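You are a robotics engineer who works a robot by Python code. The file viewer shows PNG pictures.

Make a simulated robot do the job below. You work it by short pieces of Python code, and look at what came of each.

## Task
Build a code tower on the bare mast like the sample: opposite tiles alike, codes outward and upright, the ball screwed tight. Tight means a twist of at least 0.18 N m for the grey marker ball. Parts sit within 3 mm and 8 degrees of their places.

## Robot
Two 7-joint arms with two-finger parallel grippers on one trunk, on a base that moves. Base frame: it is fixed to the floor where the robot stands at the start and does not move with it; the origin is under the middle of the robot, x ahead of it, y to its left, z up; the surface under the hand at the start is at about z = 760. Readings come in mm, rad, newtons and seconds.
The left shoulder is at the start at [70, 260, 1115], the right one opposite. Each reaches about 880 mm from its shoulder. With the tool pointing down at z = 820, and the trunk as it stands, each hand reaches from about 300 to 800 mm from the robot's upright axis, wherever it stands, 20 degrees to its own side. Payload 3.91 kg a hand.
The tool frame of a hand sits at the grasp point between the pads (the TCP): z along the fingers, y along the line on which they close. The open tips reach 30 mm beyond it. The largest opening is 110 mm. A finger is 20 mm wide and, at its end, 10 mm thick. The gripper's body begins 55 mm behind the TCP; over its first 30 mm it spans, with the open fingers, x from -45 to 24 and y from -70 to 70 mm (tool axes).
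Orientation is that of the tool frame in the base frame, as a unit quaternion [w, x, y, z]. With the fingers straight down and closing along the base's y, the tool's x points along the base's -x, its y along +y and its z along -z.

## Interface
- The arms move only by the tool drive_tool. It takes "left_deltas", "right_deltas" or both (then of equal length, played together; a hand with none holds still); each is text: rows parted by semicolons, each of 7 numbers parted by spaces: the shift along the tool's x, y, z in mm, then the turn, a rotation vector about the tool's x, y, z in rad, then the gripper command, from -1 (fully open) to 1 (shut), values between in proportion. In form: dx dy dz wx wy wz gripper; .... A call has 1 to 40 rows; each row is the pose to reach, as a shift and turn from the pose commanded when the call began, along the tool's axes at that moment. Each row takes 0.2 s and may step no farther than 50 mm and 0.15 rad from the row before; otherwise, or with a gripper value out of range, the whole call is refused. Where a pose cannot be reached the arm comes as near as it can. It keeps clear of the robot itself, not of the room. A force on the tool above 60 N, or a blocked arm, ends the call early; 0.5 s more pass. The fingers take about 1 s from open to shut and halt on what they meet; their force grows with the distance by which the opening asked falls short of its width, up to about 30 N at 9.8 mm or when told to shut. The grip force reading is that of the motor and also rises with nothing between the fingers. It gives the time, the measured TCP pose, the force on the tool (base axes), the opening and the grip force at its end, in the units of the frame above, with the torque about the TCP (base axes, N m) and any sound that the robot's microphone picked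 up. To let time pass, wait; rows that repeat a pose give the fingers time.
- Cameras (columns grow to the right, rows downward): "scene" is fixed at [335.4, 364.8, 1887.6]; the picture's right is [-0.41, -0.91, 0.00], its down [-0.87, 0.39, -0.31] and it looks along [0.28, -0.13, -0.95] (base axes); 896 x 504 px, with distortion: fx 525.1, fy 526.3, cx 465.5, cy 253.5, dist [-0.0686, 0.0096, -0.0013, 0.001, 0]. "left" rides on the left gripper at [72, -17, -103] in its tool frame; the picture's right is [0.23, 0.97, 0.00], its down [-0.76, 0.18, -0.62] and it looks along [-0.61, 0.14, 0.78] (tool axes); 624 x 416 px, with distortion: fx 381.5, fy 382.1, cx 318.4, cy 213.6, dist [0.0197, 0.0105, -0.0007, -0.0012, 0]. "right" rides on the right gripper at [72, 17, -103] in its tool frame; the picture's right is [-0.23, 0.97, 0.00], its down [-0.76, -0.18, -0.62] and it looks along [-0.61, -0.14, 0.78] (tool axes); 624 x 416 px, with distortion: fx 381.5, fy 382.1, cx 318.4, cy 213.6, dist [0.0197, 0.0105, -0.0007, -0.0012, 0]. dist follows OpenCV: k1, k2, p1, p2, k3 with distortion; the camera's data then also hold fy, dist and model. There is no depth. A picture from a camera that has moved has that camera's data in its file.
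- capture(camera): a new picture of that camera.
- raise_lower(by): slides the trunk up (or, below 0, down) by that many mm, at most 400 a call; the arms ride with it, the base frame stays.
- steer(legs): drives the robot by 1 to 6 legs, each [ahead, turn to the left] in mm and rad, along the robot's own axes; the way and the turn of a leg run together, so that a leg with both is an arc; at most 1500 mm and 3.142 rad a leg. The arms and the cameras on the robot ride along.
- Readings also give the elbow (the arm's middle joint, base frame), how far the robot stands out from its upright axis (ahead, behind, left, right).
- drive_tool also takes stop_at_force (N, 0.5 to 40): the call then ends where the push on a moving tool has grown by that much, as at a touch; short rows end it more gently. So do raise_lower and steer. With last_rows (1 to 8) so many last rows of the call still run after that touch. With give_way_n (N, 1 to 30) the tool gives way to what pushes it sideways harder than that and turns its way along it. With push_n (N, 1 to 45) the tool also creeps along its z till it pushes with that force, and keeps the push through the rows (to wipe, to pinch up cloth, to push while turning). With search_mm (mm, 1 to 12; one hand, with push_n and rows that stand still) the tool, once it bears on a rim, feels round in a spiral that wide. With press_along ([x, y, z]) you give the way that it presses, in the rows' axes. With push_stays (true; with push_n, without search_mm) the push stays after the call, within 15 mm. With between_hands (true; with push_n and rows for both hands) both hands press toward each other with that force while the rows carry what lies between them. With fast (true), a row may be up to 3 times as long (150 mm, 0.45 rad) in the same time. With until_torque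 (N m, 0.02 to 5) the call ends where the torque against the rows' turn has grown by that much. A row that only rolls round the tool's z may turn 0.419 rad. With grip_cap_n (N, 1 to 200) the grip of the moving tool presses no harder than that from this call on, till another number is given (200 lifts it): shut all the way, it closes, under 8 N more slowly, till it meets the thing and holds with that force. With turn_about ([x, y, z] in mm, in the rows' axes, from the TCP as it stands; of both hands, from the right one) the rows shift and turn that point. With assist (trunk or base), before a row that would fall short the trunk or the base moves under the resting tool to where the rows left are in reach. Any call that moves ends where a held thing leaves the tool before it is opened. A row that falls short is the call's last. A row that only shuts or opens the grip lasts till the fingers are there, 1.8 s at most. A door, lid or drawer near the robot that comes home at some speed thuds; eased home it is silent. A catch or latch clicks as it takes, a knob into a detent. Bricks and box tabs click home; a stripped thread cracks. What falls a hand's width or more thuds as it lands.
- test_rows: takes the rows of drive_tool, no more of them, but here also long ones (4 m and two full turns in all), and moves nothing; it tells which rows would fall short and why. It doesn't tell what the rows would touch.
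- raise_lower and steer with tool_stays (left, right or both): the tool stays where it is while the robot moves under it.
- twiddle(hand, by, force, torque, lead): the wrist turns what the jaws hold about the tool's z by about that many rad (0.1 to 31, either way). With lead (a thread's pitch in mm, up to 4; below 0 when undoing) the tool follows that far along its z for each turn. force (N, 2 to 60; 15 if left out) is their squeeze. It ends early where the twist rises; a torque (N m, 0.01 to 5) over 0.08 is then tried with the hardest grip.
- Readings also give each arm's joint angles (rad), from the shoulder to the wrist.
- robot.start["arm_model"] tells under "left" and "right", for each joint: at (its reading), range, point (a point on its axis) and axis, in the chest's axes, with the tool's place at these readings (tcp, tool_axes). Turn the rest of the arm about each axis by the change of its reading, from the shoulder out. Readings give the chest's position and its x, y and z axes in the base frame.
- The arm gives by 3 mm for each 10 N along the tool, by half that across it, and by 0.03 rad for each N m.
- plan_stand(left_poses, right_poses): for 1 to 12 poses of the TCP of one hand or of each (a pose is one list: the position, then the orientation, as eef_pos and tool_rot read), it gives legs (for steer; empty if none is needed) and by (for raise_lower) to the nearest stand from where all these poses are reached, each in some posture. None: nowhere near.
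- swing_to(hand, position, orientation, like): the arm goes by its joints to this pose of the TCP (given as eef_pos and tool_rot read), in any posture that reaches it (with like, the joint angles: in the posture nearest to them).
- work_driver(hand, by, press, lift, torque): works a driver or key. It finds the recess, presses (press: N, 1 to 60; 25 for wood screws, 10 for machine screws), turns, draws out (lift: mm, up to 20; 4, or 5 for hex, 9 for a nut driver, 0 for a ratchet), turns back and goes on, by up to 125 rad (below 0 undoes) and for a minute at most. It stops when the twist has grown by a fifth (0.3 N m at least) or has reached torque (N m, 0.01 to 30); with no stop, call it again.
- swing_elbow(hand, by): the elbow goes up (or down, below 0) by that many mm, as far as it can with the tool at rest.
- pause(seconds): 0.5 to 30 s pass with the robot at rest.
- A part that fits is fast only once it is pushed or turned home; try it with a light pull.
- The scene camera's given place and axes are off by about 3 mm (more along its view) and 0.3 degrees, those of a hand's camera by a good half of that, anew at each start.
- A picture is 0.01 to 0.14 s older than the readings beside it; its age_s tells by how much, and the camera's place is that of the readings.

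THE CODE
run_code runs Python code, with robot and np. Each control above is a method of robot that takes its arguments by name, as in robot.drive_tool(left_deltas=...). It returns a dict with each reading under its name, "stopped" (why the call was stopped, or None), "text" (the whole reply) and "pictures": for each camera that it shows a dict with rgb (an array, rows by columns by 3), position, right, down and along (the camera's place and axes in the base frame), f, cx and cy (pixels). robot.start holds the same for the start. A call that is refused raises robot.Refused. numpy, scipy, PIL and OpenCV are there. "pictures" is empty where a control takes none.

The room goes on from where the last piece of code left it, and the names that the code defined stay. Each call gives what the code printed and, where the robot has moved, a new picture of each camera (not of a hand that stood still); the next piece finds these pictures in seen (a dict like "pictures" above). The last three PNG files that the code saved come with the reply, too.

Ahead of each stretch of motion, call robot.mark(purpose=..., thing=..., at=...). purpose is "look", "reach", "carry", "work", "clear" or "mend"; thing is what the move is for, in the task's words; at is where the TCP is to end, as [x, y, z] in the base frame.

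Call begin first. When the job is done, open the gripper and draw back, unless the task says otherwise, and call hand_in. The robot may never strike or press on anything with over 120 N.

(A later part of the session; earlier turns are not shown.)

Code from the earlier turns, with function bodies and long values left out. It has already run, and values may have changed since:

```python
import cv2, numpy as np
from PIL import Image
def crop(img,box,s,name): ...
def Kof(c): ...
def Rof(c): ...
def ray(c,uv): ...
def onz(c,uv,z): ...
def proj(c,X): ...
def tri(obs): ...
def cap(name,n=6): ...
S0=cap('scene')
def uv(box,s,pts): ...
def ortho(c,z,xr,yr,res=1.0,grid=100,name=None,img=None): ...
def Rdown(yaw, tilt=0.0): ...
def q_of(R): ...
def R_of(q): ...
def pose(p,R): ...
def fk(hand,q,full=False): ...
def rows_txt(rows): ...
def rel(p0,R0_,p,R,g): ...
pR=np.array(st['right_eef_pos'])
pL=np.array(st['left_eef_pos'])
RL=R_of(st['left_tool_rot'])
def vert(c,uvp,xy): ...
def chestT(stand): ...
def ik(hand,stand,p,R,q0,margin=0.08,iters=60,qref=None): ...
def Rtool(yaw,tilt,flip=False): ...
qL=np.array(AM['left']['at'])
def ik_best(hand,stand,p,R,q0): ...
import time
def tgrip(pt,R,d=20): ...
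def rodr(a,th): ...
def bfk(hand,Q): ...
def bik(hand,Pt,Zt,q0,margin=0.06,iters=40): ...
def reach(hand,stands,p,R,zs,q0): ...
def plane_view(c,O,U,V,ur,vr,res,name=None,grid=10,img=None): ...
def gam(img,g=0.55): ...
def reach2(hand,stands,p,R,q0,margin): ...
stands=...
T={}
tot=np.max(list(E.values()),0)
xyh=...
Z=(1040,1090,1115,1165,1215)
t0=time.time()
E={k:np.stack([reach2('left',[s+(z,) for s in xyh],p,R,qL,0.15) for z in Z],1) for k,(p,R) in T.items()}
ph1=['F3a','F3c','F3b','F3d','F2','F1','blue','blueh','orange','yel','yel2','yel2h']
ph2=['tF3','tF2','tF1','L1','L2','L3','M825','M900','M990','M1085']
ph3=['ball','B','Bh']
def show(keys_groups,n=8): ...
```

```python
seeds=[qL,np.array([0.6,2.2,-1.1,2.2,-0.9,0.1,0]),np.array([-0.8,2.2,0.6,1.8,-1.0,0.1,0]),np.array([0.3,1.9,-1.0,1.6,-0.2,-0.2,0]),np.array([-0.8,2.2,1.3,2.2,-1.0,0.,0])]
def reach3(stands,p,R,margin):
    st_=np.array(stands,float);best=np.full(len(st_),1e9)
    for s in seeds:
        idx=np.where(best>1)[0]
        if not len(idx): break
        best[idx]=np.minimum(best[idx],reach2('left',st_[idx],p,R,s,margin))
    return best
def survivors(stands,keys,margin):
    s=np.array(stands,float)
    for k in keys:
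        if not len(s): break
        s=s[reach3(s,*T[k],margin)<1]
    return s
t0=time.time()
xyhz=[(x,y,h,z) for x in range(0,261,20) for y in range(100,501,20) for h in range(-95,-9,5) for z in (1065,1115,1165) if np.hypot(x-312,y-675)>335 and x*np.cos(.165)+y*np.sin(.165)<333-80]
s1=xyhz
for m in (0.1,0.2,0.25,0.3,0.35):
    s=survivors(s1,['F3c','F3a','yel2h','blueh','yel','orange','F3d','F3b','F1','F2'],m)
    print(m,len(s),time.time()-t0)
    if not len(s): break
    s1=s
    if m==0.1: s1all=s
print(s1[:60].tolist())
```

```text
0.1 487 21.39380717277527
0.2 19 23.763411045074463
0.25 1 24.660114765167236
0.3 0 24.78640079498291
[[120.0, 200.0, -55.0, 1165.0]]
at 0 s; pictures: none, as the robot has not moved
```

```python
t0=time.time()
xyhz=[(x,y,h,z) for x in range(-100,161,20) for y in range(240,561,20) for h in range(-100,-49,5) for z in (1065,1115) if np.hypot(x-312,y-675)>335 and x*np.cos(.165)+y*np.sin(.165)<333-80]
s2=xyhz
for m in (0.1,0.2,0.25,0.3,0.35):
    s=survivors(s2,['M990','tF3','L1','L2','M900','M1085','M825','tF2','tF1','L3','ball'],m)
    print(m,len(s),time.time()-t0)
    if not len(s): break
    s2=s
    if m==0.1: s2all=s
    if m==0.2: print(s.tolist())
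print(s2[:60].tolist())
a={tuple(r[:3]) for r in s1all}&{tuple(r[:3]) for r in s2all};print('both',sorted(a))
```

```text
[0.0, 360.0, -55.0, 1065.0], [0.0, 360.0, -55.0, 1115.0], [0.0, 380.0, -70.0, 1065.0], [0.0, 380.0, -70.0, 1115.0], [0.0, 380.0, -65.0, 1065.0], [0.0, 380.0, -65.0, 1115.0], [0.0, 380.0, -60.0, 1065.0], [0.0, 380.0, -60.0, 1115.0], [0.0, 380.0, -55.0, 1065.0], [0.0, 380.0, -55.0, 1115.0], [0.0, 400.0, -70.0, 1065.0], [0.0, 400.0, -70.0, 1115.0], [0.0, 400.0, -65.0, 1065.0], [0.0, 400.0, -65.0, 1115.0], [0.0, 400.0, -60.0, 1065.0], [0.0, 400.0, -60.0, 1115.0], [0.0, 420.0, -75.0, 1065.0], [0.0, 420.0, -75.0, 1115.0], [0.0, 420.0, -70.0, 1065.0], [0.0, 420.0, -70.0, 1115.0], [0.0, 420.0, -65.0, 1065.0], [0.0, 420.0, -65.0, 1115.0], [0.0, 420.0, -60.0, 1065.0], [0.0, 420.0, -60.0, 1115.0], [0.0, 440.0, -80.0, 1065.0], [0.0, 440.0, -80.0, 1115.0], [0.0, 440.0, -75.0, 1065.0], [0.0, 440.0, -75.0, 1115.0], [0.0, 440.0, -70.0, 1065.0], [0.0, 440.0, -70.0, 1115.0], [0.0, 440.0, -65.0, 1065.0], [0.0, 440.0, -65.0, 1115.0], [0.0, 440.0, -60.0, 1115.0], [0.0, 460.0, -85.0, 1065.0], [0.0, 460.0, -85.0, 1115.0], [0.0, 460.0, -80.0, 1065.0], [0.0, 460.0, -80.0, 1115.0], [0.0, 460.0, -75.0, 1065.0], [0.0, 460.0, -75.0, 1115.0], [0.0, 460.0, -70.0, 1065.0], [0.0, 460.0, -70.0, 1115.0], [0.0, 460.0, -65.0, 1065.0], [0.0, 460.0, -65.0, 1115.0], [0.0, 480.0, -95.0, 1065.0], [0.0, 480.0, -95.0, 1115.0], [0.0, 480.0, -90.0, 1065.0], [0.0, 480.0, -90.0, 1115.0], [0.0, 480.0, -85.0, 1065.0], [0.0, 480.0, -85.0, 1115.0], [0.0, 480.0, -80.0, 1065.0], [0.0, 480.0, -80.0, 1115.0], [0.0, 480.0, -75.0, 1065.0], [0.0, 480.0, -75.0, 1115.0], [0.0, 480.0, -70.0, 1065.0], [0.0, 480.0, -70.0, 1115.0], [0.0, 480.0, -65.0, 1065.0], [0.0, 480.0, -65.0, 1115.0], [0.0, 500.0, -100.0, 1115.0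], [0.0, 500.0, -95.0, 1065.0], [0.0, 500.0, -95.0, 1115.0], [0.0, 500.0, -90.0, 1065.0], [0.0, 500.0, -90.0, 1115.0], [0.0, 500.0, -85.0, 1065.0], [0.0, 500.0, -85.0, 1115.0], [0.0, 500.0, -80.0, 1065.0], [0.0, 500.0, -80.0, 1115.0], [0.0, 500.0, -75.0, 1065.0], [0.0, 500.0, -75.0, 1115.0], [0.0, 500.0, -70.0, 1065.0], [0.0, 500.0, -70.0, 1115.0], [0.0, 520.0, -100.0, 1115.0], [0.0, 520.0, -95.0, 1065.0], [0.0, 520.0, -95.0, 1115.0], [0.0, 520.0, -90.0, 1065.0], [0.0, 520.0, -90.0, 1115.0], [0.0, 520.0, -85.0, 1065.0], [0.0, 520.0, -85.0, 1115.0], [0.0, 520.0, -80.0, 1065.0], [0.0, 520.0, -80.0, 1115.0], [0.0, 520.0, -75.0, 1065.0], [0.0, 520.0, -75.0, 1115.0], [0.0, 520.0, -70.0, 1065.0], [0.0, 520.0, -70.0, 1115.0], [0.0, 520.0, -50.0, 1115.0], [0.0, 540.0, -100.0, 1115.0], [0.0, 540.0, -95.0, 1065.0], [0.0, 540.0, -95.0, 1115.0], [0.0, 540.0, -90.0, 1065.0], [0.0, 540.0, -90.0, 1115.0], [0.0, 540.0, -85.0, 1065.0], [0.0, 540.0, -85.0, 1115.0], [0.0, 540.0, -80.0, 1065.0], [0.0, 540.0, -80.0, 1115.0], [0.0, 540.0, -75.0, 1065.0], [0.0, 540.0, -75.0, 1115.0], [0.0, 540.0, -70.0, 1065.0], [0.0, 540.0, -70.0, 1115.0], [20.0, 300.0, -50.0, 1065.0], [20.0, 300.0, -50.0, 1115.0], [20.0, 320.0, -55.0, 1065.0], [20.0, 320.0, -55.0, 1115.0], [20.0, 320.0, -50.0, 1065.0], [20.0, 320.0, -50.0, 1115.0], [20.0, 340.0, -55.0, 1065.0], [20.0, 340.0, -55.0, 1115.0], [20.0, 360.0, -60.0, 1065.0], [20.0, 360.0, -60.0, 1115.0], [20.0, 360.0, -55.0, 1065.0], [20.0, 360.0, -55.0, 1115.0], [20.0, 380.0, -65.0, 1065.0], [20.0, 380.0, -65.0, 1115.0], [20.0, 380.0, -60.0, 1065.0], [20.0, 380.0, -60.0, 1115.0], [20.0, 400.0, -70.0, 1065.0], [20.0, 400.0, -70.0, 1115.0], [20.0, 400.0, -65.0, 1065.0], [20.0, 400.0, -65.0, 1115.0], [20.0, 400.0, -60.0, 1065.0], [20.0, 400.0, -60.0, 1115.0], [20.0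, 420.0, -75.0, 1115.0], [20.0, 420.0, -70.0, 1065.0], [20.0, 420.0, -70.0, 1115.0], [20.0, 420.0, -65.0, 1065.0], [20.0, 420.0, -65.0, 1115.0], [20.0, 420.0, -60.0, 1065.0], [20.0, 420.0, -60.0, 1115.0], [20.0, 440.0, -75.0, 1065.0], [20.0, 440.0, -75.0, 1115.0], [20.0, 440.0, -70.0, 1065.0], [20.0, 440.0, -70.0, 1115.0], [20.0, 440.0, -65.0, 1065.0], [20.0, 440.0, -65.0, 1115.0], [20.0, 460.0, -80.0, 1065.0], [20.0, 460.0, -80.0, 1115.0], [20.0, 460.0, -75.0, 1065.0], [20.0, 460.0, -75.0, 1115.0], [20.0, 460.0, -70.0, 1065.0], [20.0, 460.0, -70.0, 1115.0], [20.0, 460.0, -65.0, 1065.0], [20.0, 460.0, -65.0, 1115.0], [20.0, 480.0, -85.0, 1065.0], [20.0, 480.0, -85.0, 1115.0], [20.0, 480.0, -80.0, 1065.0], [20.0, 480.0, -80.0, 1115.0], [20.0, 480.0, -75.0, 1065.0], [20.0, 480.0, -75.0, 1115.0], [20.0, 480.0, -70.0, 1065.0], [20.0, 480.0, -70.0, 1115.0], [20.0, 480.0, -65.0, 1115.0], [20.0, 500.0, -95.0, 1115.0], [20.0, 500.0, -90.0, 1065.0], [20.0, 500.0, -90.0, 1115.0], [20.0, 500.0, -85.0, 1065.0], [20.0, 500.0, -85.0, 1115.0], [20.0, 500.0, -80.0, 1065.0], [20.0, 500.0, -80.0, 1115.0], [20.0, 500.0, -75.0, 1065.0], [20.0, 500.0, -75.0, 1115.0], [20.0, 500.0, -70.0, 1065.0], [20.0, 500.0, -70.0, 1115.0], [40.0, 340.0, -55.0, 1065.0], [40.0, 340.0, -55.0, 1115.0], [40.0, 360.0, -60.0, 1065.0], [40.0, 360.0, -60.0, 1115.0], [40.0, 360.0, -55.0, 1115.0], [40.0, 380.0, -60.0, 1065.0], [40.0, 380.0, -60.0, 1115.0], [40.0, 400.0, -65.0, 1065.0], [40.0, 400.0, -65.0, 1115.0], [40.0, 400.0, -60.0, 1065.0], [40.0, 400.0, -60.0, 1115.0], [40.0, 420.0, -70.0, 1065.0], [40.0, 420.0, -70.0, 1115.0], [40.0, 420.0, -65.0, 1065.0], [40.0, 420.0, -65.0, 1115.0], [40.0, 440.0, -75.0, 1065.0], [40.0, 440.0, -75.0, 1115.0], [40.0, 440.0, -70.0, 1065.0], [40.0, 440.0, -70.0, 1115.0], [40.0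, 440.0, -65.0, 1065.0], [40.0, 440.0, -65.0, 1115.0], [40.0, 460.0, -80.0, 1065.0], [40.0, 460.0, -80.0, 1115.0], [40.0, 460.0, -75.0, 1065.0], [40.0, 460.0, -75.0, 1115.0], [40.0, 460.0, -70.0, 1065.0], [40.0, 460.0, -70.0, 1115.0], [40.0, 460.0, -65.0, 1065.0], [40.0, 460.0, -65.0, 1115.0], [60.0, 380.0, -60.0, 1065.0], [60.0, 380.0, -60.0, 1115.0], [60.0, 400.0, -65.0, 1065.0], [60.0, 400.0, -65.0, 1115.0], [60.0, 400.0, -60.0, 1115.0], [60.0, 420.0, -65.0, 1065.0], [60.0, 420.0, -65.0, 1115.0], [60.0, 440.0, -70.0, 1065.0], [60.0, 440.0, -70.0, 1115.0], [60.0, 440.0, -65.0, 1065.0], [60.0, 440.0, -65.0, 1115.0], [80.0, 420.0, -65.0, 1065.0]]
0.25 330 19.81332015991211
0.3 225 23.09155774116516
0.35 134 25.465622663497925
[[-40.0, 380.0, -65.0, 1065.0], [-40.0, 380.0, -65.0, 1115.0], [-40.0, 400.0, -70.0, 1065.0], [-40.0, 400.0, -70.0, 1115.0], [-40.0, 400.0, -65.0, 1065.0], [-40.0, 400.0, -65.0, 1115.0], [-40.0, 420.0, -75.0, 1065.0], [-40.0, 420.0, -70.0, 1065.0], [-40.0, 420.0, -70.0, 1115.0], [-40.0, 420.0, -65.0, 1065.0], [-40.0, 420.0, -65.0, 1115.0], [-40.0, 440.0, -80.0, 1065.0], [-40.0, 440.0, -75.0, 1065.0], [-40.0, 440.0, -70.0, 1065.0], [-40.0, 440.0, -70.0, 1115.0], [-40.0, 460.0, -85.0, 1065.0], [-40.0, 460.0, -80.0, 1065.0], [-40.0, 460.0, -75.0, 1065.0], [-40.0, 460.0, -70.0, 1065.0], [-40.0, 460.0, -70.0, 1115.0], [-40.0, 480.0, -85.0, 1065.0], [-40.0, 480.0, -80.0, 1065.0], [-40.0, 480.0, -75.0, 1065.0], [-40.0, 480.0, -75.0, 1115.0], [-40.0, 480.0, -70.0, 1065.0], [-40.0, 480.0, -70.0, 1115.0], [-40.0, 500.0, -90.0, 1065.0], [-40.0, 500.0, -85.0, 1065.0], [-40.0, 500.0, -80.0, 1065.0], [-40.0, 500.0, -75.0, 1065.0], [-40.0, 500.0, -75.0, 1115.0], [-40.0, 520.0, -90.0, 1065.0], [-40.0, 520.0, -85.0, 1065.0], [-40.0, 520.0, -80.0, 1065.0], [-40.0, 520.0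, -75.0, 1065.0], [-40.0, 520.0, -75.0, 1115.0], [-40.0, 540.0, -90.0, 1065.0], [-40.0, 540.0, -85.0, 1065.0], [-40.0, 540.0, -80.0, 1065.0], [-40.0, 540.0, -80.0, 1115.0], [-40.0, 540.0, -75.0, 1115.0], [-40.0, 560.0, -90.0, 1065.0], [-40.0, 560.0, -85.0, 1065.0], [-40.0, 560.0, -85.0, 1115.0], [-40.0, 560.0, -80.0, 1065.0], [-40.0, 560.0, -80.0, 1115.0], [-20.0, 360.0, -60.0, 1065.0], [-20.0, 360.0, -60.0, 1115.0], [-20.0, 400.0, -65.0, 1065.0], [-20.0, 400.0, -65.0, 1115.0], [-20.0, 420.0, -70.0, 1065.0], [-20.0, 420.0, -70.0, 1115.0], [-20.0, 420.0, -65.0, 1065.0], [-20.0, 420.0, -65.0, 1115.0], [-20.0, 440.0, -75.0, 1065.0], [-20.0, 440.0, -75.0, 1115.0], [-20.0, 440.0, -70.0, 1065.0], [-20.0, 440.0, -70.0, 1115.0], [-20.0, 460.0, -80.0, 1065.0], [-20.0, 460.0, -80.0, 1115.0]]
both [(np.float64(60.0), np.float64(420.0), np.float64(-75.0)), (np.float64(80.0), np.float64(380.0), np.float64(-60.0))]
at 0 s; pictures: none, as the robot has not moved
```

```python
t0=time.time()
xyhz=[(x,y,h,z) for x in range(100,281,20) for y in range(-40,321,20) for h in range(-65,6,10) for z in (1115,1140,1165) if x*np.cos(.165)+y*np.sin(.165)<333-60]
s=xyhz;res={}
for m in (0.05,0.1,0.15,0.2,0.25):
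    s=survivors(s,['F3c','F3a','yel2h','blueh','yel','orange','F3d','F3b','F1','F2'],m)
    for r in s: res[tuple(r)]=m
    if not len(s): break
for h in range(-65,6,10):
    c=[(k,v) for k,v in res.items() if k[2]==h]
    if c:
        mx=max(v for k,v in c); print(h,mx,[tuple(int(a) for a in k) for k,v in c if v==mx][:14])
```

```text
-65 0.2 [(100, 200, -65, 1140), (100, 220, -65, 1115), (100, 220, -65, 1140), (100, 240, -65, 1140), (120, 220, -65, 1165), (120, 240, -65, 1165)]
-55 0.25 [(120, 200, -55, 1165)]
-45 0.2 [(160, 60, -45, 1165), (160, 80, -45, 1165), (160, 100, -45, 1165), (180, -40, -45, 1115), (180, 0, -45, 1165), (200, -40, -45, 1165)]
-35 0.15 [(180, 60, -35, 1115), (180, 60, -35, 1140), (180, 80, -35, 1115), (180, 80, -35, 1140), (180, 100, -35, 1115), (180, 100, -35, 1140), (180, 100, -35, 1165), (180, 120, -35, 1115), (180, 120, -35, 1165), (180, 140, -35, 1165), (200, -40, -35, 1165), (200, -20, -35, 1140), (200, -20, -35, 1165), (200, 0, -35, 1140)]
-25 0.2 [(220, 80, -25, 1165)]
-15 0.15 [(240, 80, -15, 1165), (240, 100, -15, 1165), (260, -20, -15, 1165), (260, 0, -15, 1140), (260, 0, -15, 1165), (260, 20, -15, 1140), (260, 20, -15, 1165), (260, 40, -15, 1140), (260, 40, -15, 1165), (260, 60, -15, 1140), (260, 60, -15, 1165), (280, -40, -15, 1165)]
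at 0 s; pictures: none, as the robot has not moved
```

```python
def to_now(stand,p,R):
    c,Rc=chestT(stand); return Rc.T@(np.array(p,float)-c)+np.array([-1.1,0,1114.9]),Rc.T@R
def test_path(stand,wps,p0=pL,R0_=RL):
    rows=[];prev=None
    for p,R in wps:
        pn,Rn=to_now(stand,p,R); rows.append(rel(p0,R0_,pn,Rn,0))
    return robot.test_rows(left_deltas=rows_txt(rows))['text']
tilesA={'blueL':(640,635),'pinkN':(655,560),'yelM':(668,485),'purM':(681,410),'blueR':(694,335),'yelR':(707,260),
        'orL':(714,648),'redL':(727,573),'pinkM':(740,498),'orM':(753,423),'redR':(766,348),'purR':(779,273)}
for stand in [(165,70,-45,1165),(180,80,-35,1115),(200,60,-35,1140)]:
    print(stand)
    for tn,fp,fy,ya,yb in [('blueL',(975,342),32,-80,-238),('orL',(975,342),32,-260,-148),('yelM',(975,342),32,-80,-58),('yelR',(840,335),-2,-80,-182),('purR',(915,463),17,-80,-253),('pinkN',(840,335),-2,-260,-182)]:
        t=tilesA[tn]; n=np.radians(190+yb-ya); f=np.array(fp)+31*np.array([np.cos(n),np.sin(n)])
        w=[((*t,930),Rdown(max(ya,-150)))]+[((*t,z),Rdown(ya)) for z in (930,845,925)]+[((*(np.array(t)+f)/2,925),Rdown((ya+yb)/2))]+[((*f,z),Rdown(yb)) for z in (925,845,900)]
        print('  ',tn,test_path(stand,w)[:230])
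```

```text
(165, 70, -45, 1165)
   blueL left hand would fall short: row 6, 7, 8 (row 6: joint 5, 7 at its end (1 is at the shoulder); short by 42.0 mm and 0.925 rad; another posture of the arm reaches the last pose; with assist the robot looks for a place from which the
   orL left hand would fall short: row 2, 3, 4, 5 (row 2: joint 5, 7 at its end (1 is at the shoulder); short by 1.0 mm and 0.157 rad; another posture of the arm reaches the last pose; with assist the robot looks for a place from which t
   yelM every row is in reach
   yelR every row is in reach
   purR left hand would fall short: row 6, 7, 8 (row 6: joint 5, 7 at its end (1 is at the shoulder); short by 14.0 mm and 0.541 rad; another posture of the arm reaches the last pose; with assist the robot looks for a place from which the
   pinkN left hand would fall short: row 2, 3, 4, 5 (row 2: joint 5, 7 at its end (1 is at the shoulder); short by 1.0 mm and 0.559 rad; another posture of the arm reaches the last pose; with assist the robot looks for a place from which t
(180, 80, -35, 1115)
   blueL left hand would fall short: row 6, 7, 8 (row 6: joint 5, 7 at its end (1 is at the shoulder); short by 48.0 mm and 1.047 rad; another posture of the arm reaches the last pose; with assist the robot looks for a place from which the
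   orL left hand would fall short: row 2, 3, 4, 5 (row 2: joint 5, 7 at its end (1 is at the shoulder); short by 1.0 mm and 0.384 rad; another posture of the arm reaches the last pose; with assist the robot looks for a place from which t
   yelM every row is in reach
   yelR every row is in reach
   purR left hand would fall short: row 6, 7, 8 (row 6: joint 5, 7 at its end (1 is at the shoulder); short by 18.0 mm and 0.716 rad; another posture of the arm reaches the last pose; with assist the robot looks for a place from which the
   pinkN left hand would fall short: row 2, 3, 4, 5, 6 (row 2: joint 5, 7 at its end (1 is at the shoulder); short by 2.0 mm and 0.768 rad; another posture of the arm reaches the last pose; with assist the robot looks for a place from whic
(200, 60, -35, 1140)
   blueL left hand would fall short: row 6, 7, 8 (row 6: joint 5, 7 at its end (1 is at the shoulder); short by 50.0 mm and 1.1 rad; another posture of the arm reaches the last pose; with assist the robot looks for a place from which the r
   orL left hand would fall short: row 2, 3, 4, 5 (row 2: joint 5, 7 at its end (1 is at the shoulder); short by 2.0 mm and 0.297 rad; another posture of the arm reaches the last pose; with assist the robot looks for a place from which t
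   yelM every row is in reach
   yelR every row is in reach
   purR left hand would fall short: row 6, 7, 8 (row 6: joint 5, 7 at its end (1 is at the shoulder); short by 19.0 mm and 0.733 rad; another posture of the arm reaches the last pose; with assist the robot looks for a place from which the
   pinkN left hand would fall short: row 2, 3, 4, 5, 6 (row 2: joint 5, 7 at its end (1 is at the shoulder); short by 2.0 mm and 0.681 rad; another posture of the arm reaches the last pose; with assist the robot looks for a place from whic
at 0 s; pictures: scene
```

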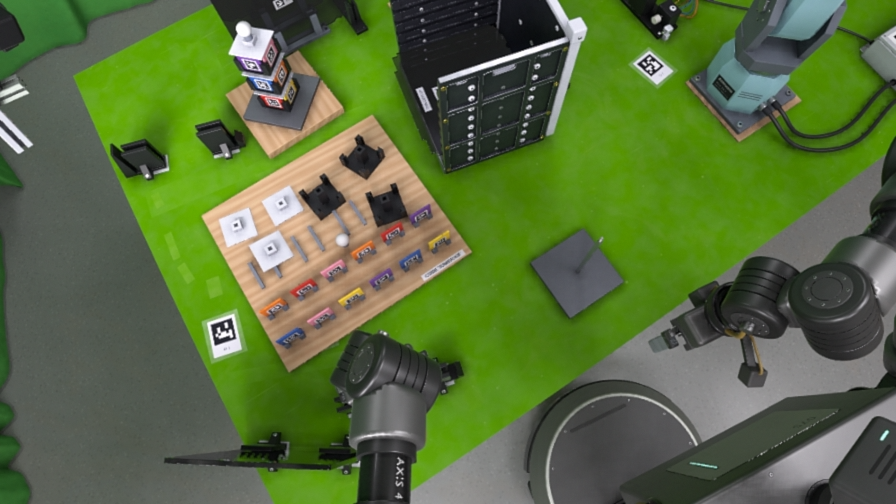

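```python
stand=(165,70,-45,1165)
for nm,p in [('pinkN',(655,560,925)),('orL',(714,648,925)),('yelR',(707,260,925)),('F3',(975,342,925)),('F2',(915,463,925)),('F1',(840,335,925))]:
    q,e,el=ik('left',stand,p,Rdown(-110),np.r_[qL[:6],0]);print(nm,q,round(e,1),el.round(0), 'yaw range',(-110+np.degrees(np.array([-3,3])-q[6])).round(0))
    ok=[]
    for sgn in (-1,1):
        ys=[-60]+[-60+sgn*a for a in range(15,271,15)]
        t=test_path(stand,[(p,Rdown(y)) for y in ys])
        import re
        m=re.search(r'\(row (\d+): ([^;]*);',t); ok.append((ys[int(m.group(1))-1],m.group(2)) if m else t)
    print('    ',ok)
```

```text
pinkN [ 0.91  2.39 -1.64  1.91 -0.91  0.27  0.03] 0.0 [ 453.  547. 1320.] yaw range [-284.   60.]
     [(-225, 'joint 5, 7 at its end (1 is at the shoulder)'), (75, 'joint 5, 7 at its end (1 is at the shoulder)')]
orL [ 0.86  2.21 -1.69  1.42 -0.91  0.5  -0.21] 0.0 [ 515.  542. 1294.] yaw range [-270.   74.]
     [(-225, 'joint 5, 7 at its end (1 is at the shoulder)'), (105, 'joint 5, 7 at its end (1 is at the shoulder)')]
yelR [ 0.14  2.04 -0.56  2.4  -0.97  0.04  1.11] 0.0 [ 646.  446. 1322.] yaw range [-345.   -2.]
     [(-225, 'joint 7 at its end (1 is at the shoulder)'), (15, 'joint 7 at its end (1 is at the shoulder)')]
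F3 [-0.72  2.05 -0.1   1.14 -0.86  0.67  0.42] 0.0 [ 733.  346. 1275.] yaw range [-306.   38.]
     [(-225, 'joint 5, 7 at its end (1 is at the shoulder)'), (75, 'joint 5, 7 at its end (1 is at the shoulder)')]
F2 [-0.13  1.94 -0.65  1.22 -0.92  0.59  0.19] 0.0 [ 681.  431. 1278.] yaw range [-293.   51.]
     [(-225, 'joint 5, 7 at its end (1 is at the shoulder)'), (75, 'joint 5, 7 at its end (1 is at the shoulder)')]
F1 [ 0.06  2.   -0.61  1.82 -0.95  0.3   0.63] 0.0 [ 658.  440. 1309.] yaw range [-318.   26.]
     [(-225, 'joint 5, 7 at its end (1 is at the shoulder)'), (45, 'joint 5, 7 at its end (1 is at the shoulder)')]
at 0 s; pictures: scene
```

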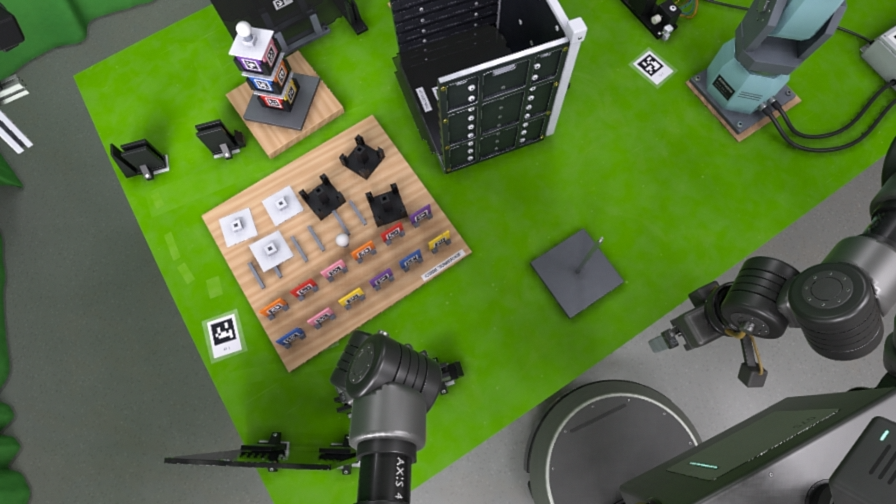

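```python
def unwrap(rows):
    prev=np.zeros(3);out=[]
    for r in rows:
        w=np.array(r[3:6]);n=np.linalg.norm(w)
        if n>1e-6:
            c=[w*(n+2*np.pi*k)/n for k in (0,-1)]
            w=min(c,key=lambda v:np.linalg.norm(v-prev))
        prev=w;out.append(list(r[:3])+list(w)+[r[6]])
    return out
def test_path(stand,wps,p0=pL,R0_=RL):
    rows=[]
    for p,R in wps:
        pn,Rn=to_now(stand,p,R); rows.append(rel(p0,R0_,pn,Rn,0))
    return robot.test_rows(left_deltas=rows_txt(unwrap(rows)))['text']
for stand in [(165,70,-45,1165),(180,80,-35,1115),(200,60,-35,1140)]:
    print(stand)
    for tn,fp,fy,ya,yb in [('blueL',(975,342),32,-80,-238),('orL',(975,342),32,-260,-148),('yelM',(975,342),32,-80,-58),('yelR',(840,335),-2,-80,-182),('purR',(915,463),17,-80,-253),('pinkN',(840,335),-2,-260,-182)]:
        t=tilesA[tn]; n=np.radians(190+yb-ya); f=np.array(fp)+31*np.array([np.cos(n),np.sin(n)])
        w=[((*t,930),Rdown(max(ya,-150)))]+[((*t,z),Rdown(ya)) for z in (930,845,925)]+[((*(np.array(t)+f)/2,925),Rdown((ya+yb)/2))]+[((*f,z),Rdown(yb)) for z in (925,845,900)]
        print('  ',tn,test_path(stand,w)[:150])
```

```text
(165, 70, -45, 1165)
   blueL every row is in reach
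   orL every row is in reach
   yelM every row is in reach
   yelR every row is in reach
   purR every row is in reach
   pinkN every row is in reach
(180, 80, -35, 1115)
   blueL every row is in reach
   orL every row is in reach
   yelM every row is in reach
   yelR every row is in reach
   purR every row is in reach
   pinkN every row is in reach
(200, 60, -35, 1140)
   blueL every row is in reach
   orL every row is in reach
   yelM every row is in reach
   yelR every row is in reach
   purR every row is in reach
   pinkN every row is in reach
at 0 s; pictures: scene
```

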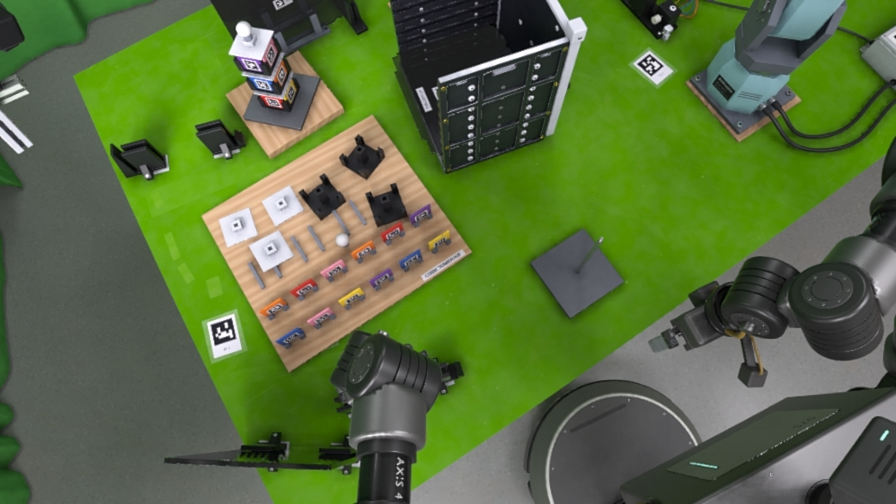

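```python
print(cv2.__version__,hasattr(cv2,'aruco'))
def detect(c,s=4,dic=None):
    g=cv2.resize(cv2.cvtColor(c['rgb'],cv2.COLOR_RGB2GRAY),None,fx=s,fy=s,interpolation=cv2.INTER_CUBIC)
    out=[]
    for dn in ([dic] if dic else ['DICT_APRILTAG_36h11','DICT_6X6_1000','DICT_5X5_1000','DICT_APRILTAG_25h9']):
        p=cv2.aruco.DetectorParameters();p.adaptiveThreshWinSizeMax=63;p.cornerRefinementMethod=cv2.aruco.CORNER_REFINE_SUBPIX
        cs,ids,_=cv2.aruco.ArucoDetector(cv2.aruco.getPredefinedDictionary(getattr(cv2.aruco,dn)),p).detectMarkers(g)
        if ids is not None:
            for k,i in zip(cs,ids.ravel()): out.append((dn,int(i),(k[0]+0.5)/s-0.5))
    return out
L0=cap('left',16)
for d in detect(L0): print(d[0],d[1],d[2].round(1).tolist())
# top corners of tiles in both cameras
lp=uv((100,160),4,[(1243,343),(1424,347),(990,335),(1168,337),(730,323),(910,326),(468,313),(650,318)])
sp=np.r_[uv((255,270),10,[(428,578),(212,715),(738,375),(520,515)])]
for i in range(4): print(tri([(L0,lp[i]),(S0,sp[i])]))
crop(L0['rgb'],(215,200,460,295),6,'a.png')
```

```text
4.12.0 True
(array([645.55, 606.95, 819.32]), [array([-1.1,  0.2]), array([-0.4,  0.5])])
(array([635.85, 658.21, 819.43]), [array([-2.2,  0.6]), array([-0.7,  1.1])])
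(array([660.2 , 533.87, 817.97]), [array([-1.3, -0. ]), array([-0.6,  0.4])])
(array([651.2 , 586.02, 815.89]), [array([-1.4,  0.1]), array([-0.6,  0.6])])
at 0 s; pictures: a.png
```

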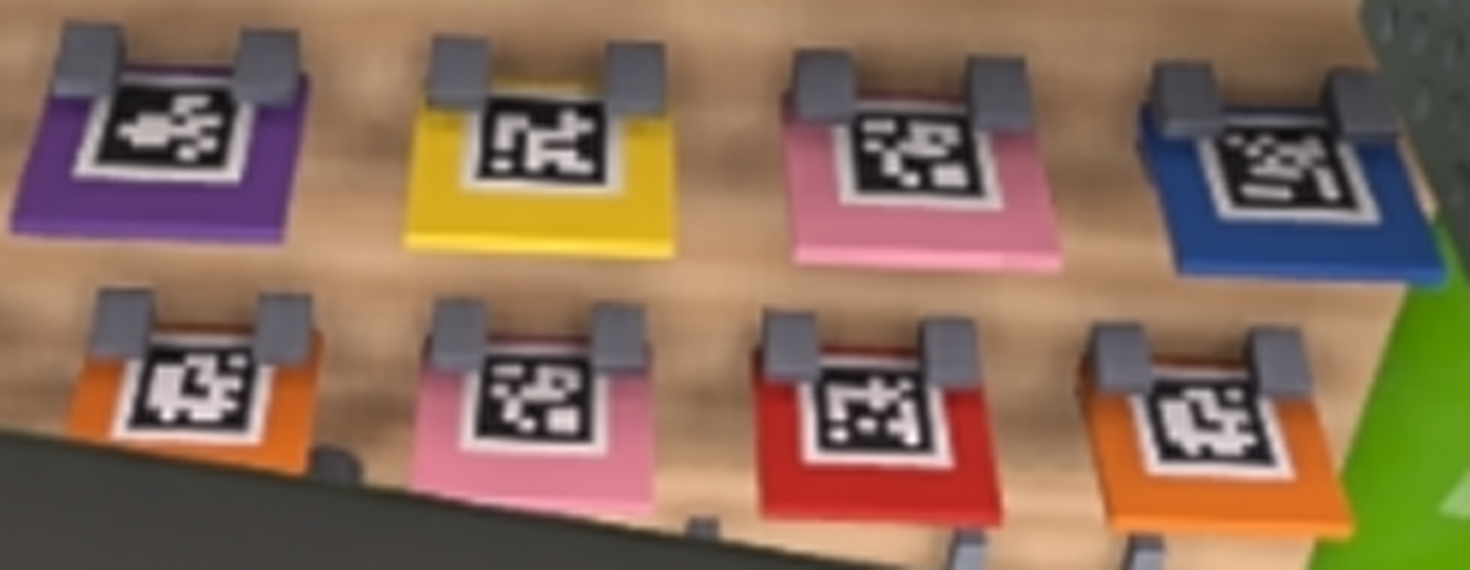

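```python
S0=cap('scene',10)
sc_=uv((215,10),7,[(198,755),(603,835),(735,470)])
for z in (780,790,800,810):
    a=onz(S0,sc_,z);print(z,np.linalg.norm(a[0]-a[1]).round(1),np.linalg.norm(a[2]-a[1]).round(1),((a[0]+a[2])/2),np.degrees(np.arctan2(*(a[0]-a[1])[[1,0]])).round(1),np.degrees(np.arctan2(*(a[2]-a[1])[[1,0]])).round(1))
a=onz(S0,sc_,798);C=(a[0]+a[2])/2
ang=np.radians(54.3)
n1=np.array([-np.sin(ang),np.cos(ang),0]);n2=np.array([-np.cos(ang),-np.sin(ang),0])
ims=[]
for n in (n1,n2):
    U=np.cross([0,0,1],n)
    ims.append(plane_view(S0,C+31*n,U,(0,0,1),(-50,50),(-10,270),0.28,None,0))
# rack
yaw=np.radians(10.4);n=-np.array([np.cos(yaw),np.sin(yaw),0]);U=np.cross([0,0,1],n)
r1=plane_view(L0,(641,632,760),U,(0,0,1),(-40,345),(0,70),0.28,None,0)
r2=plane_view(L0,(641+75*np.cos(yaw),632+75*np.sin(yaw),760),U,(0,0,1),(-40,345),(0,70),0.28,None,0)
Image.fromarray(np.hstack(ims)).save('a.png');Image.fromarray(np.vstack([r2,r1])).save('b.png')
```

```text
780 152.5 153.4 [1222.42  469.2   780.  ] 52.9 -36.2
790 151.1 152.0 [1214.41  468.26  790.  ] 52.9 -36.2
800 149.8 150.7 [1206.4   467.31  800.  ] 52.9 -36.2
810 148.4 149.3 [1198.39  466.37  810.  ] 52.9 -36.2
at 0 s; pictures: a.png, b.png
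```

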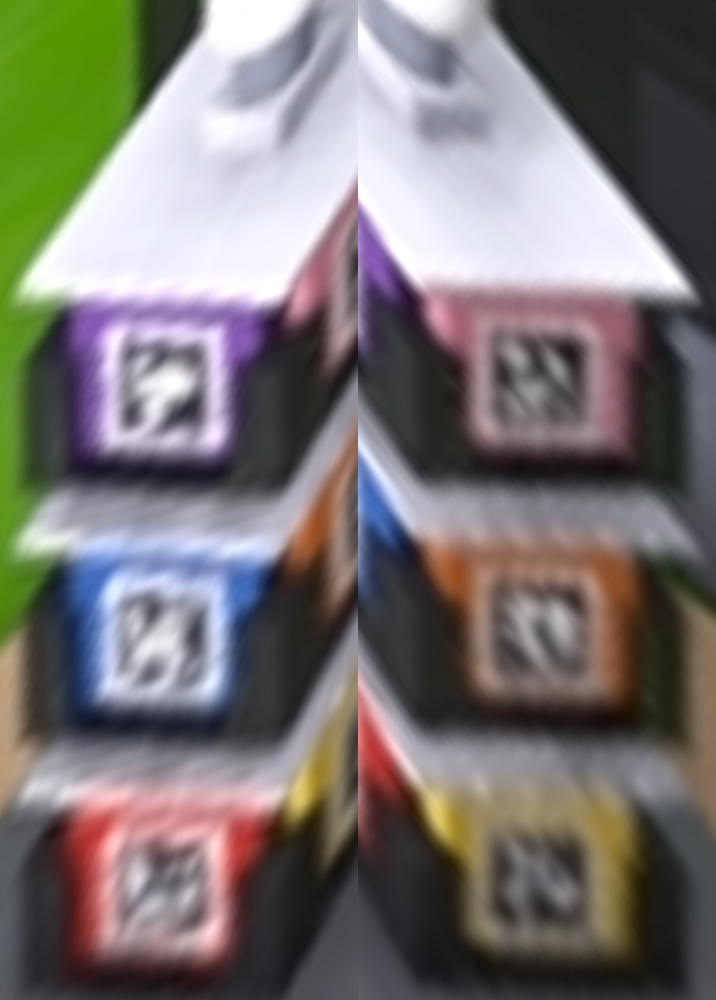

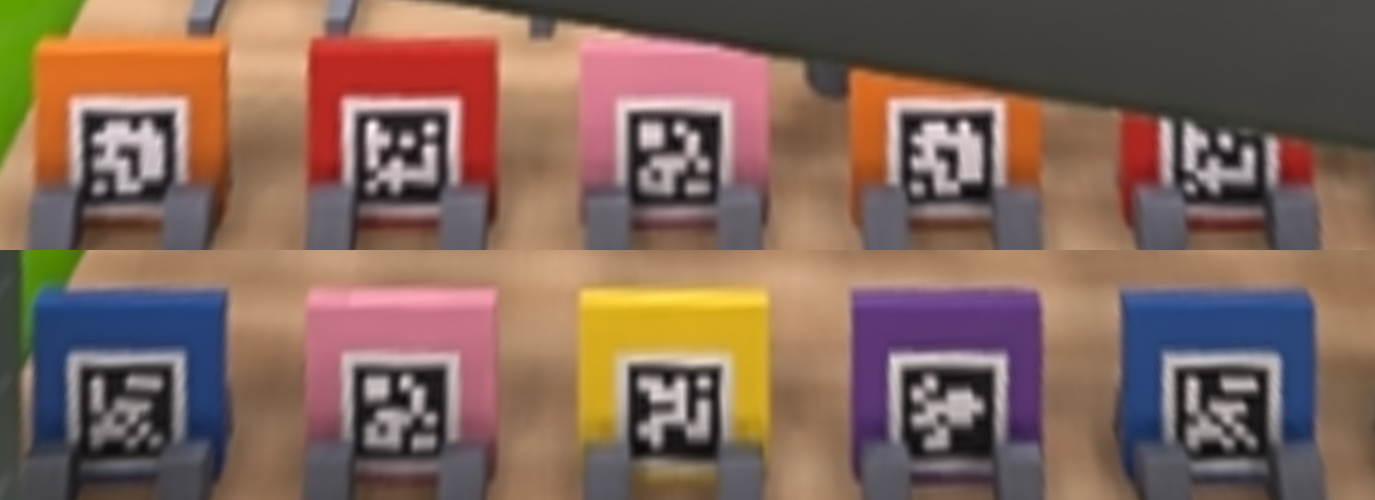

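```python
for stand in [(262,-14,-12,1115),(262,-14,-12,1150),(250,0,0,1150)]:
    print(stand)
    for tn,fp,fy,ya,yb in [('blueL',(975,342),32,-80,-238),('orL',(975,342),32,-260,-148),('yelM',(975,342),32,-80,-58),('yelR',(840,335),-2,-80,-182),('purR',(915,463),17,-80,-253),('pinkN',(840,335),-2,-260,-182)]:
        t=tilesA[tn]; n=np.radians(190+yb-ya); f=np.array(fp)+31*np.array([np.cos(n),np.sin(n)])
        w=[((*t,930),Rdown(max(ya,-150)))]+[((*t,z),Rdown(ya)) for z in (930,833,900)]+[((*(np.array(t)+f)/2,900),Rdown((ya+yb)/2))]+[((*f,z),Rdown(yb)) for z in (900,835,900)]
        print('  ',tn,test_path(stand,w)[:150], [ (lambda r:(r[0].round(2).tolist(),round(r[1])))(ik('left',stand,(*pp,835),Rdown(yy),np.r_[qL[:6],0],0.02)) for pp,yy in ((t,ya),(f,yb))])
```

```text
(262, -14, -12, 1115)
   blueL left hand would fall short: row 6, 7, 8 (row 6: joint 1, 2 at its end (1 is at the shoulder); short by 24.0 mm and 0.14 rad; another posture of the ar [([0.3, 1.94, -0.95, 1.7, -0.9, 0.28, 0.38], 0), ([-1.13, 2.55, 0.28, 1.19, -0.58, 0.64, -1.65], 54)]
   orL left hand would fall short: row 6, 7, 8 (row 6: joint 1, 2 at its end (1 is at the shoulder); short by 23.0 mm and 0.087 rad; another posture of the a [([-0.49, 2.11, -0.64, 1.51, -0.39, 0.53, -2.51], 0), ([-1.13, 2.55, 0.4, 1.26, -0.68, 0.56, -0.06], 54)]
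   yelM every row is in reach [([-0.03, 1.91, -0.46, 2.1, -0.99, 0.07, 0.86], 0), ([-1.13, 2.55, 0.38, 1.31, -0.7, 0.56, 1.52], 10)]
   yelR every row is in reach [([-0.92, 2.36, 0.46, 2.32, -0.83, -0.05, 1.65], 0), ([-0.93, 2.32, 0.32, 1.73, -0.77, 0.3, -0.63], 0)]
   purR every row is in reach [([-0.96, 2.37, 0.48, 2.06, -0.83, 0.11, 1.47], 0), ([-1.13, 2.53, -0.16, 1.12, -0.14, 0.82, -1.79], 8)]
   pinkN every row is in reach [([0.05, 2.0, -0.74, 1.93, -0.79, 0.19, -2.5], 0), ([-0.99, 2.4, 0.43, 1.8, -0.79, 0.26, -0.48], 0)]
(262, -14, -12, 1150)
   blueL left hand would fall short: row 6, 7, 8 (row 6: joint 1, 2 at its end (1 is at the shoulder); short by 32.0 mm and 0.192 rad; another posture of the a [([0.25, 1.89, -0.98, 1.67, -0.83, 0.24, 0.38], 0), ([-1.13, 2.55, 0.2, 1.26, -0.45, 0.57, -1.56], 75)]
   orL left hand would fall short: row 6, 7, 8 (row 6: joint 1, 2 at its end (1 is at the shoulder); short by 33.0 mm and 0.14 rad; another posture of the ar [([-0.59, 2.05, -0.56, 1.47, -0.39, 0.49, -2.52], 0), ([-1.13, 2.55, 0.31, 1.33, -0.55, 0.51, 0.02], 74)]
   yelM left hand would fall short: row 7 (row 7: joint 1, 2 at its end (1 is at the shoulder); short by 26.0 mm and 0.0 rad; another posture of the arm reach [([-0.11, 1.84, -0.43, 2.06, -0.97, -0.01, 0.83], 0), ([-1.13, 2.55, 0.29, 1.39, -0.55, 0.49, 1.61], 33)]
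   yelR every row is in reach [([-1.03, 2.38, 0.44, 2.28, -0.77, -0.13, 1.62], 0), ([-1.03, 2.33, 0.31, 1.71, -0.7, 0.26, -0.62], 0)]
   purR left hand would fall short: row 7 (row 7: joint 1 at its end (1 is at the shoulder); short by 23.0 mm and 0.0 rad; another posture of the arm reaches  [([-1.05, 2.39, 0.46, 2.02, -0.76, 0.05, 1.46], 0), ([-1.13, 2.55, -0.23, 1.18, -0.03, 0.84, -1.71], 67)]
   pinkN every row is in reach [([-0.02, 1.94, -0.73, 1.9, -0.76, 0.13, -2.51], 0), ([-1.07, 2.41, 0.41, 1.77, -0.72, 0.21, -0.47], 0)]
(250, 0, 0, 1150)
   blueL left hand would fall short: row 6, 7, 8 (row 6: joint 1, 2 at its end (1 is at the shoulder); short by 169.0 mm and 1.012 rad; another posture of the  [([-0.75, 1.99, 0.06, 1.62, -0.83, 0.27, 0.51], 0), ([-1.13, 2.55, 0.57, 1.4, -0.63, 0.38, -1.69], 199)]
   orL left hand would fall short: row 6, 7, 8 (row 6: joint 1, 2 at its end (1 is at the shoulder); short by 193.0 mm and 0.873 rad; another posture of the  [([-0.99, 2.28, -0.06, 1.38, -0.43, 0.53, -2.43], 0), ([-1.13, 2.55, 0.63, 1.47, -0.66, 0.33, -0.08], 205)]
   yelM left hand would fall short: row 6, 7, 8 (row 6: joint 1, 2 at its end (1 is at the shoulder); short by 115.0 mm and 0.14 rad; another posture of the a [([-0.91, 2.2, 0.26, 1.96, -0.76, 0.09, 0.97], 0), ([-1.13, 2.55, 0.61, 1.51, -0.68, 0.33, 1.51], 162)]
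   yelR left hand would fall short: row 3, 4, 7, 8 (row 3: joint 1, 2 at its end (1 is at the shoulder); short by 40.0 mm and 0.0 rad; another posture of the  [([-1.13, 2.55, 0.7, 2.11, -0.82, 0.02, 1.54], 39), ([-1.13, 2.55, 0.53, 1.61, -0.72, 0.31, -0.63], 52)]
   purR left hand would fall short: row 3, 4, 5, 6, 7, 8 (row 3: joint 1, 2 at its end (1 is at the shoulder); short by 85.0 mm and 0.0 rad; another posture o [([-1.13, 2.55, 0.69, 1.9, -0.8, 0.14, 1.38], 62), ([-1.13, 2.55, 0.34, 1.28, -0.54, 0.51, -2.03], 123)]
   pinkN left hand would fall short: row 6, 7, 8 (row 6: joint 1, 2 at its end (1 is at the shoulder); short by 33.0 mm and 0.14 rad; another posture of the ar [([-0.8, 2.17, 0.01, 1.83, -0.64, 0.2, -2.35], 0), ([-1.13, 2.55, 0.64, 1.72, -0.76, 0.24, -0.53], 81)]
at 0 s; pictures: scene
```

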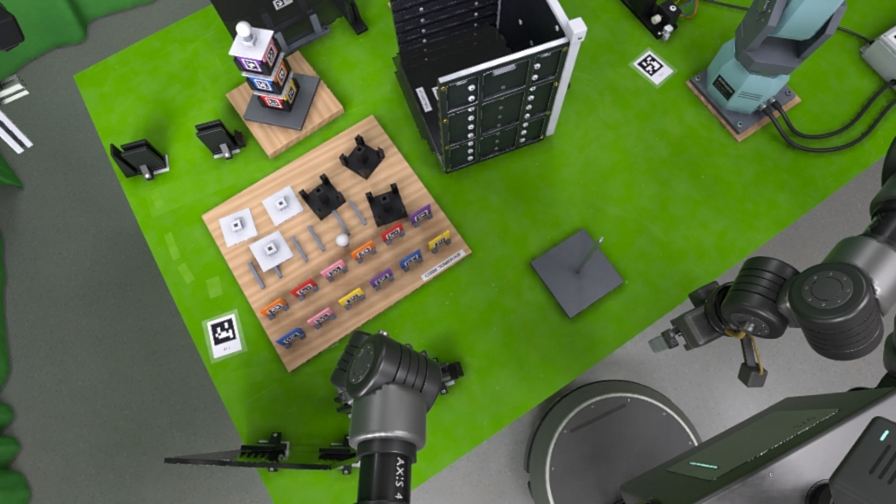

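```python
for stand in [(185,-8,-45,1115),(185,-8,-45,1150),(200,-10,-42,1115)]:
    print(stand)
    for tn,fp,fy,ya,yb in [('blueL',(975,342),32,-80,-238),('orL',(915,463),17,-260,-163),('yelM',(975,342),32,-80,-58),('yelR',(840,335),-2,-80,-182),('purR',(915,463),17,-80,-253),('pinkN',(840,335),-2,-260,-182)]:
        t=tilesA[tn]; n=np.radians(190+yb-ya); f=np.array(fp)+31*np.array([np.cos(n),np.sin(n)])
        w=[((*t,930),Rdown(max(ya,-150)))]+[((*t,z),Rdown(ya)) for z in (930,833,900)]+[((*(np.array(t)+f)/2,900),Rdown((ya+yb)/2))]+[((*f,z),Rdown(yb)) for z in (900,835,900)]
        print('  ',tn,test_path(stand,w)[:150], [ (lambda r:(r[0].round(2).tolist(),round(r[1])))(ik('left',stand,(*pp,835),Rdown(yy),np.r_[qL[:6],0],0.02)) for pp,yy in ((t,ya),(f,yb))])
```

```text
(185, -8, -45, 1115)
   blueL every row is in reach [([1.13, 2.33, -1.96, 1.33, -0.92, 0.45, 0.06], 0), ([-0.86, 1.99, -0.31, 0.94, -0.53, 0.84, -1.78], 0)]
   orL every row is in reach [([0.54, 2.02, -2.24, 1.19, 0.1, 0.76, -2.39], 0), ([-0.01, 1.83, -0.79, 1.09, -0.94, 0.57, -0.88], 0)]
   yelM every row is in reach [([0.95, 2.34, -1.77, 1.9, -0.81, 0.2, 0.55], 0), ([-0.38, 1.86, -0.3, 1.25, -0.97, 0.47, 1.18], 0)]
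   yelR every row is in reach [([0.47, 2.06, -1.13, 2.35, -0.85, -0.06, 1.34], 0), ([0.39, 1.99, -1.12, 1.69, -0.84, 0.3, -0.89], 0)]
   purR every row is in reach [([0.37, 2.01, -1.0, 2.08, -0.87, 0.09, 1.22], 0), ([-0.47, 1.89, -0.84, 0.96, -0.35, 0.87, -2.12], 0)]
   pinkN every row is in reach [([0.1, 2.1, -2.11, 1.69, 0.4, 0.41, -2.3], 0), ([0.27, 1.96, -0.92, 1.81, -0.88, 0.23, -0.73], 0)]
(185, -8, -45, 1150)
   blueL every row is in reach [([1.18, 2.29, -2.07, 1.31, -0.84, 0.43, 0.08], 0), ([-1.01, 1.98, -0.28, 0.93, -0.37, 0.83, -1.67], 0)]
   orL every row is in reach [([0.67, 1.97, -2.32, 1.15, 0.05, 0.73, -2.42], 0), ([-0.02, 1.74, -0.75, 1.04, -0.95, 0.52, -0.92], 0)]
   yelM every row is in reach [([0.93, 2.27, -1.89, 1.88, -0.68, 0.16, 0.57], 0), ([-0.53, 1.8, -0.17, 1.21, -0.95, 0.42, 1.17], 0)]
   yelR every row is in reach [([0.37, 2.0, -1.17, 2.3, -0.74, -0.14, 1.31], 0), ([0.34, 1.93, -1.16, 1.67, -0.75, 0.27, -0.88], 0)]
   purR every row is in reach [([0.27, 1.95, -1.01, 2.05, -0.78, 0.03, 1.21], 0), ([-0.62, 1.83, -0.7, 0.91, -0.34, 0.84, -2.12], 0)]
   pinkN every row is in reach [([0.05, 1.99, -2.13, 1.66, 0.49, 0.35, -2.25], 0), ([0.21, 1.9, -0.94, 1.79, -0.82, 0.18, -0.73], 0)]
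(200, -10, -42, 1115)
   blueL every row is in reach [([1.09, 2.31, -1.92, 1.4, -0.9, 0.43, 0.09], 0), ([-0.87, 2.02, -0.23, 1.01, -0.59, 0.78, -1.81], 0)]
   orL every row is in reach [([0.3, 1.98, -2.14, 1.25, 0.31, 0.71, -2.26], 0), ([-0.1, 1.84, -0.65, 1.17, -0.94, 0.53, -0.84], 0)]
   yelM every row is in reach [([0.9, 2.31, -1.73, 1.95, -0.8, 0.18, 0.58], 0), ([-0.48, 1.89, -0.17, 1.31, -0.97, 0.43, 1.22], 0)]
   yelR every row is in reach [([0.39, 2.02, -1.0, 2.39, -0.89, -0.09, 1.39], 0), ([0.32, 1.97, -1.0, 1.74, -0.86, 0.27, -0.87], 0)]
   purR every row is in reach [([0.27, 1.98, -0.86, 2.12, -0.89, 0.07, 1.25], 0), ([-0.51, 1.93, -0.73, 1.04, -0.43, 0.81, -2.16], 0)]
   pinkN every row is in reach [([-0.0, 2.11, -2.0, 1.75, 0.4, 0.38, -2.31], 0), ([0.18, 1.94, -0.78, 1.86, -0.92, 0.2, -0.7], 0)]
at 0 s; pictures: scene
```

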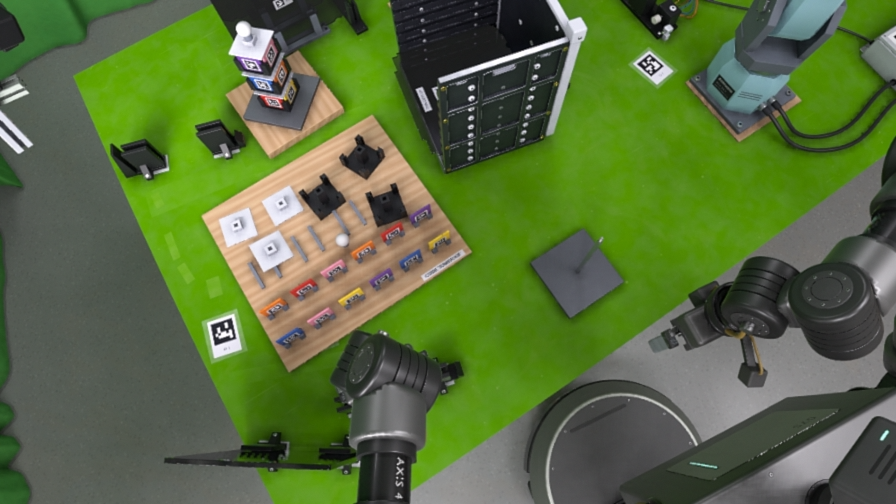

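```python
robot.mark(purpose='reach',thing='tiles',at=[632,452,1041])
r=robot.steer(legs=[[188,0]])
print(r['text'])
last=r
L1=cap('left',10);R1=cap('right',10);S1=cap('scene',4)
crop(L1['rgb'],(0,0,624,330),2.2,'a.png')
u,v=proj(R1,(525,12,985)).astype(int)
crop(R1['rgb'],(max(u-70,0),max(v-130,0),u+70,v+40),6,'b.png');print(u,v)
```

```text
time: 1.4
left_eef_pos: [634.6, 451.8, 1039.5]
left_tool_rot: [-0.003, 0.0, 1.0, -0.001]
left_contact_force: [0.4, -0.2, -0.1]
left_wrist_torque: [0.03, 0.05, -0.03]
left_grip_width: 109.7
left_finger_force: 0.1
left_joint angles: [-0.389, 2.393, 0.33, 1.93, -1.082, 0.618, 2.393]
left_elbow: [396.4, 510.7, 1364.7]
right_eef_pos: [511.8, 0.5, 1112.7]
right_tool_rot: [-0.003, 0.0, 1.0, 0.0]
right_contact_force: [0.5, -0.8, 1.5]
right_wrist_torque: [0.02, 0.1, 0.02]
right_grip_width: 109.9
right_finger_force: 0.1
right_joint angles: [2.276, 0.044, -1.346, 2.026, -1.424, 0.733, -2.588]
right_elbow: [544.1, -247.2, 1364.1]
trunk travel left (down, up): [-625.0, 315.0]
robot x, y, heading: [190.1, 0.2, 0.003]
stands out: [502.0, 284.0, 594.0, 323.0]
chest position: [194.2, 0.7, 1116.1]
chest axes: [[1.0, 0.0009, -0.0048], [-0.0009, 1.0, -0.0005], [0.0048, 0.0005, 1.0]]
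340 89
at 1 s; pictures: scene, right, left, a.png, b.png
```

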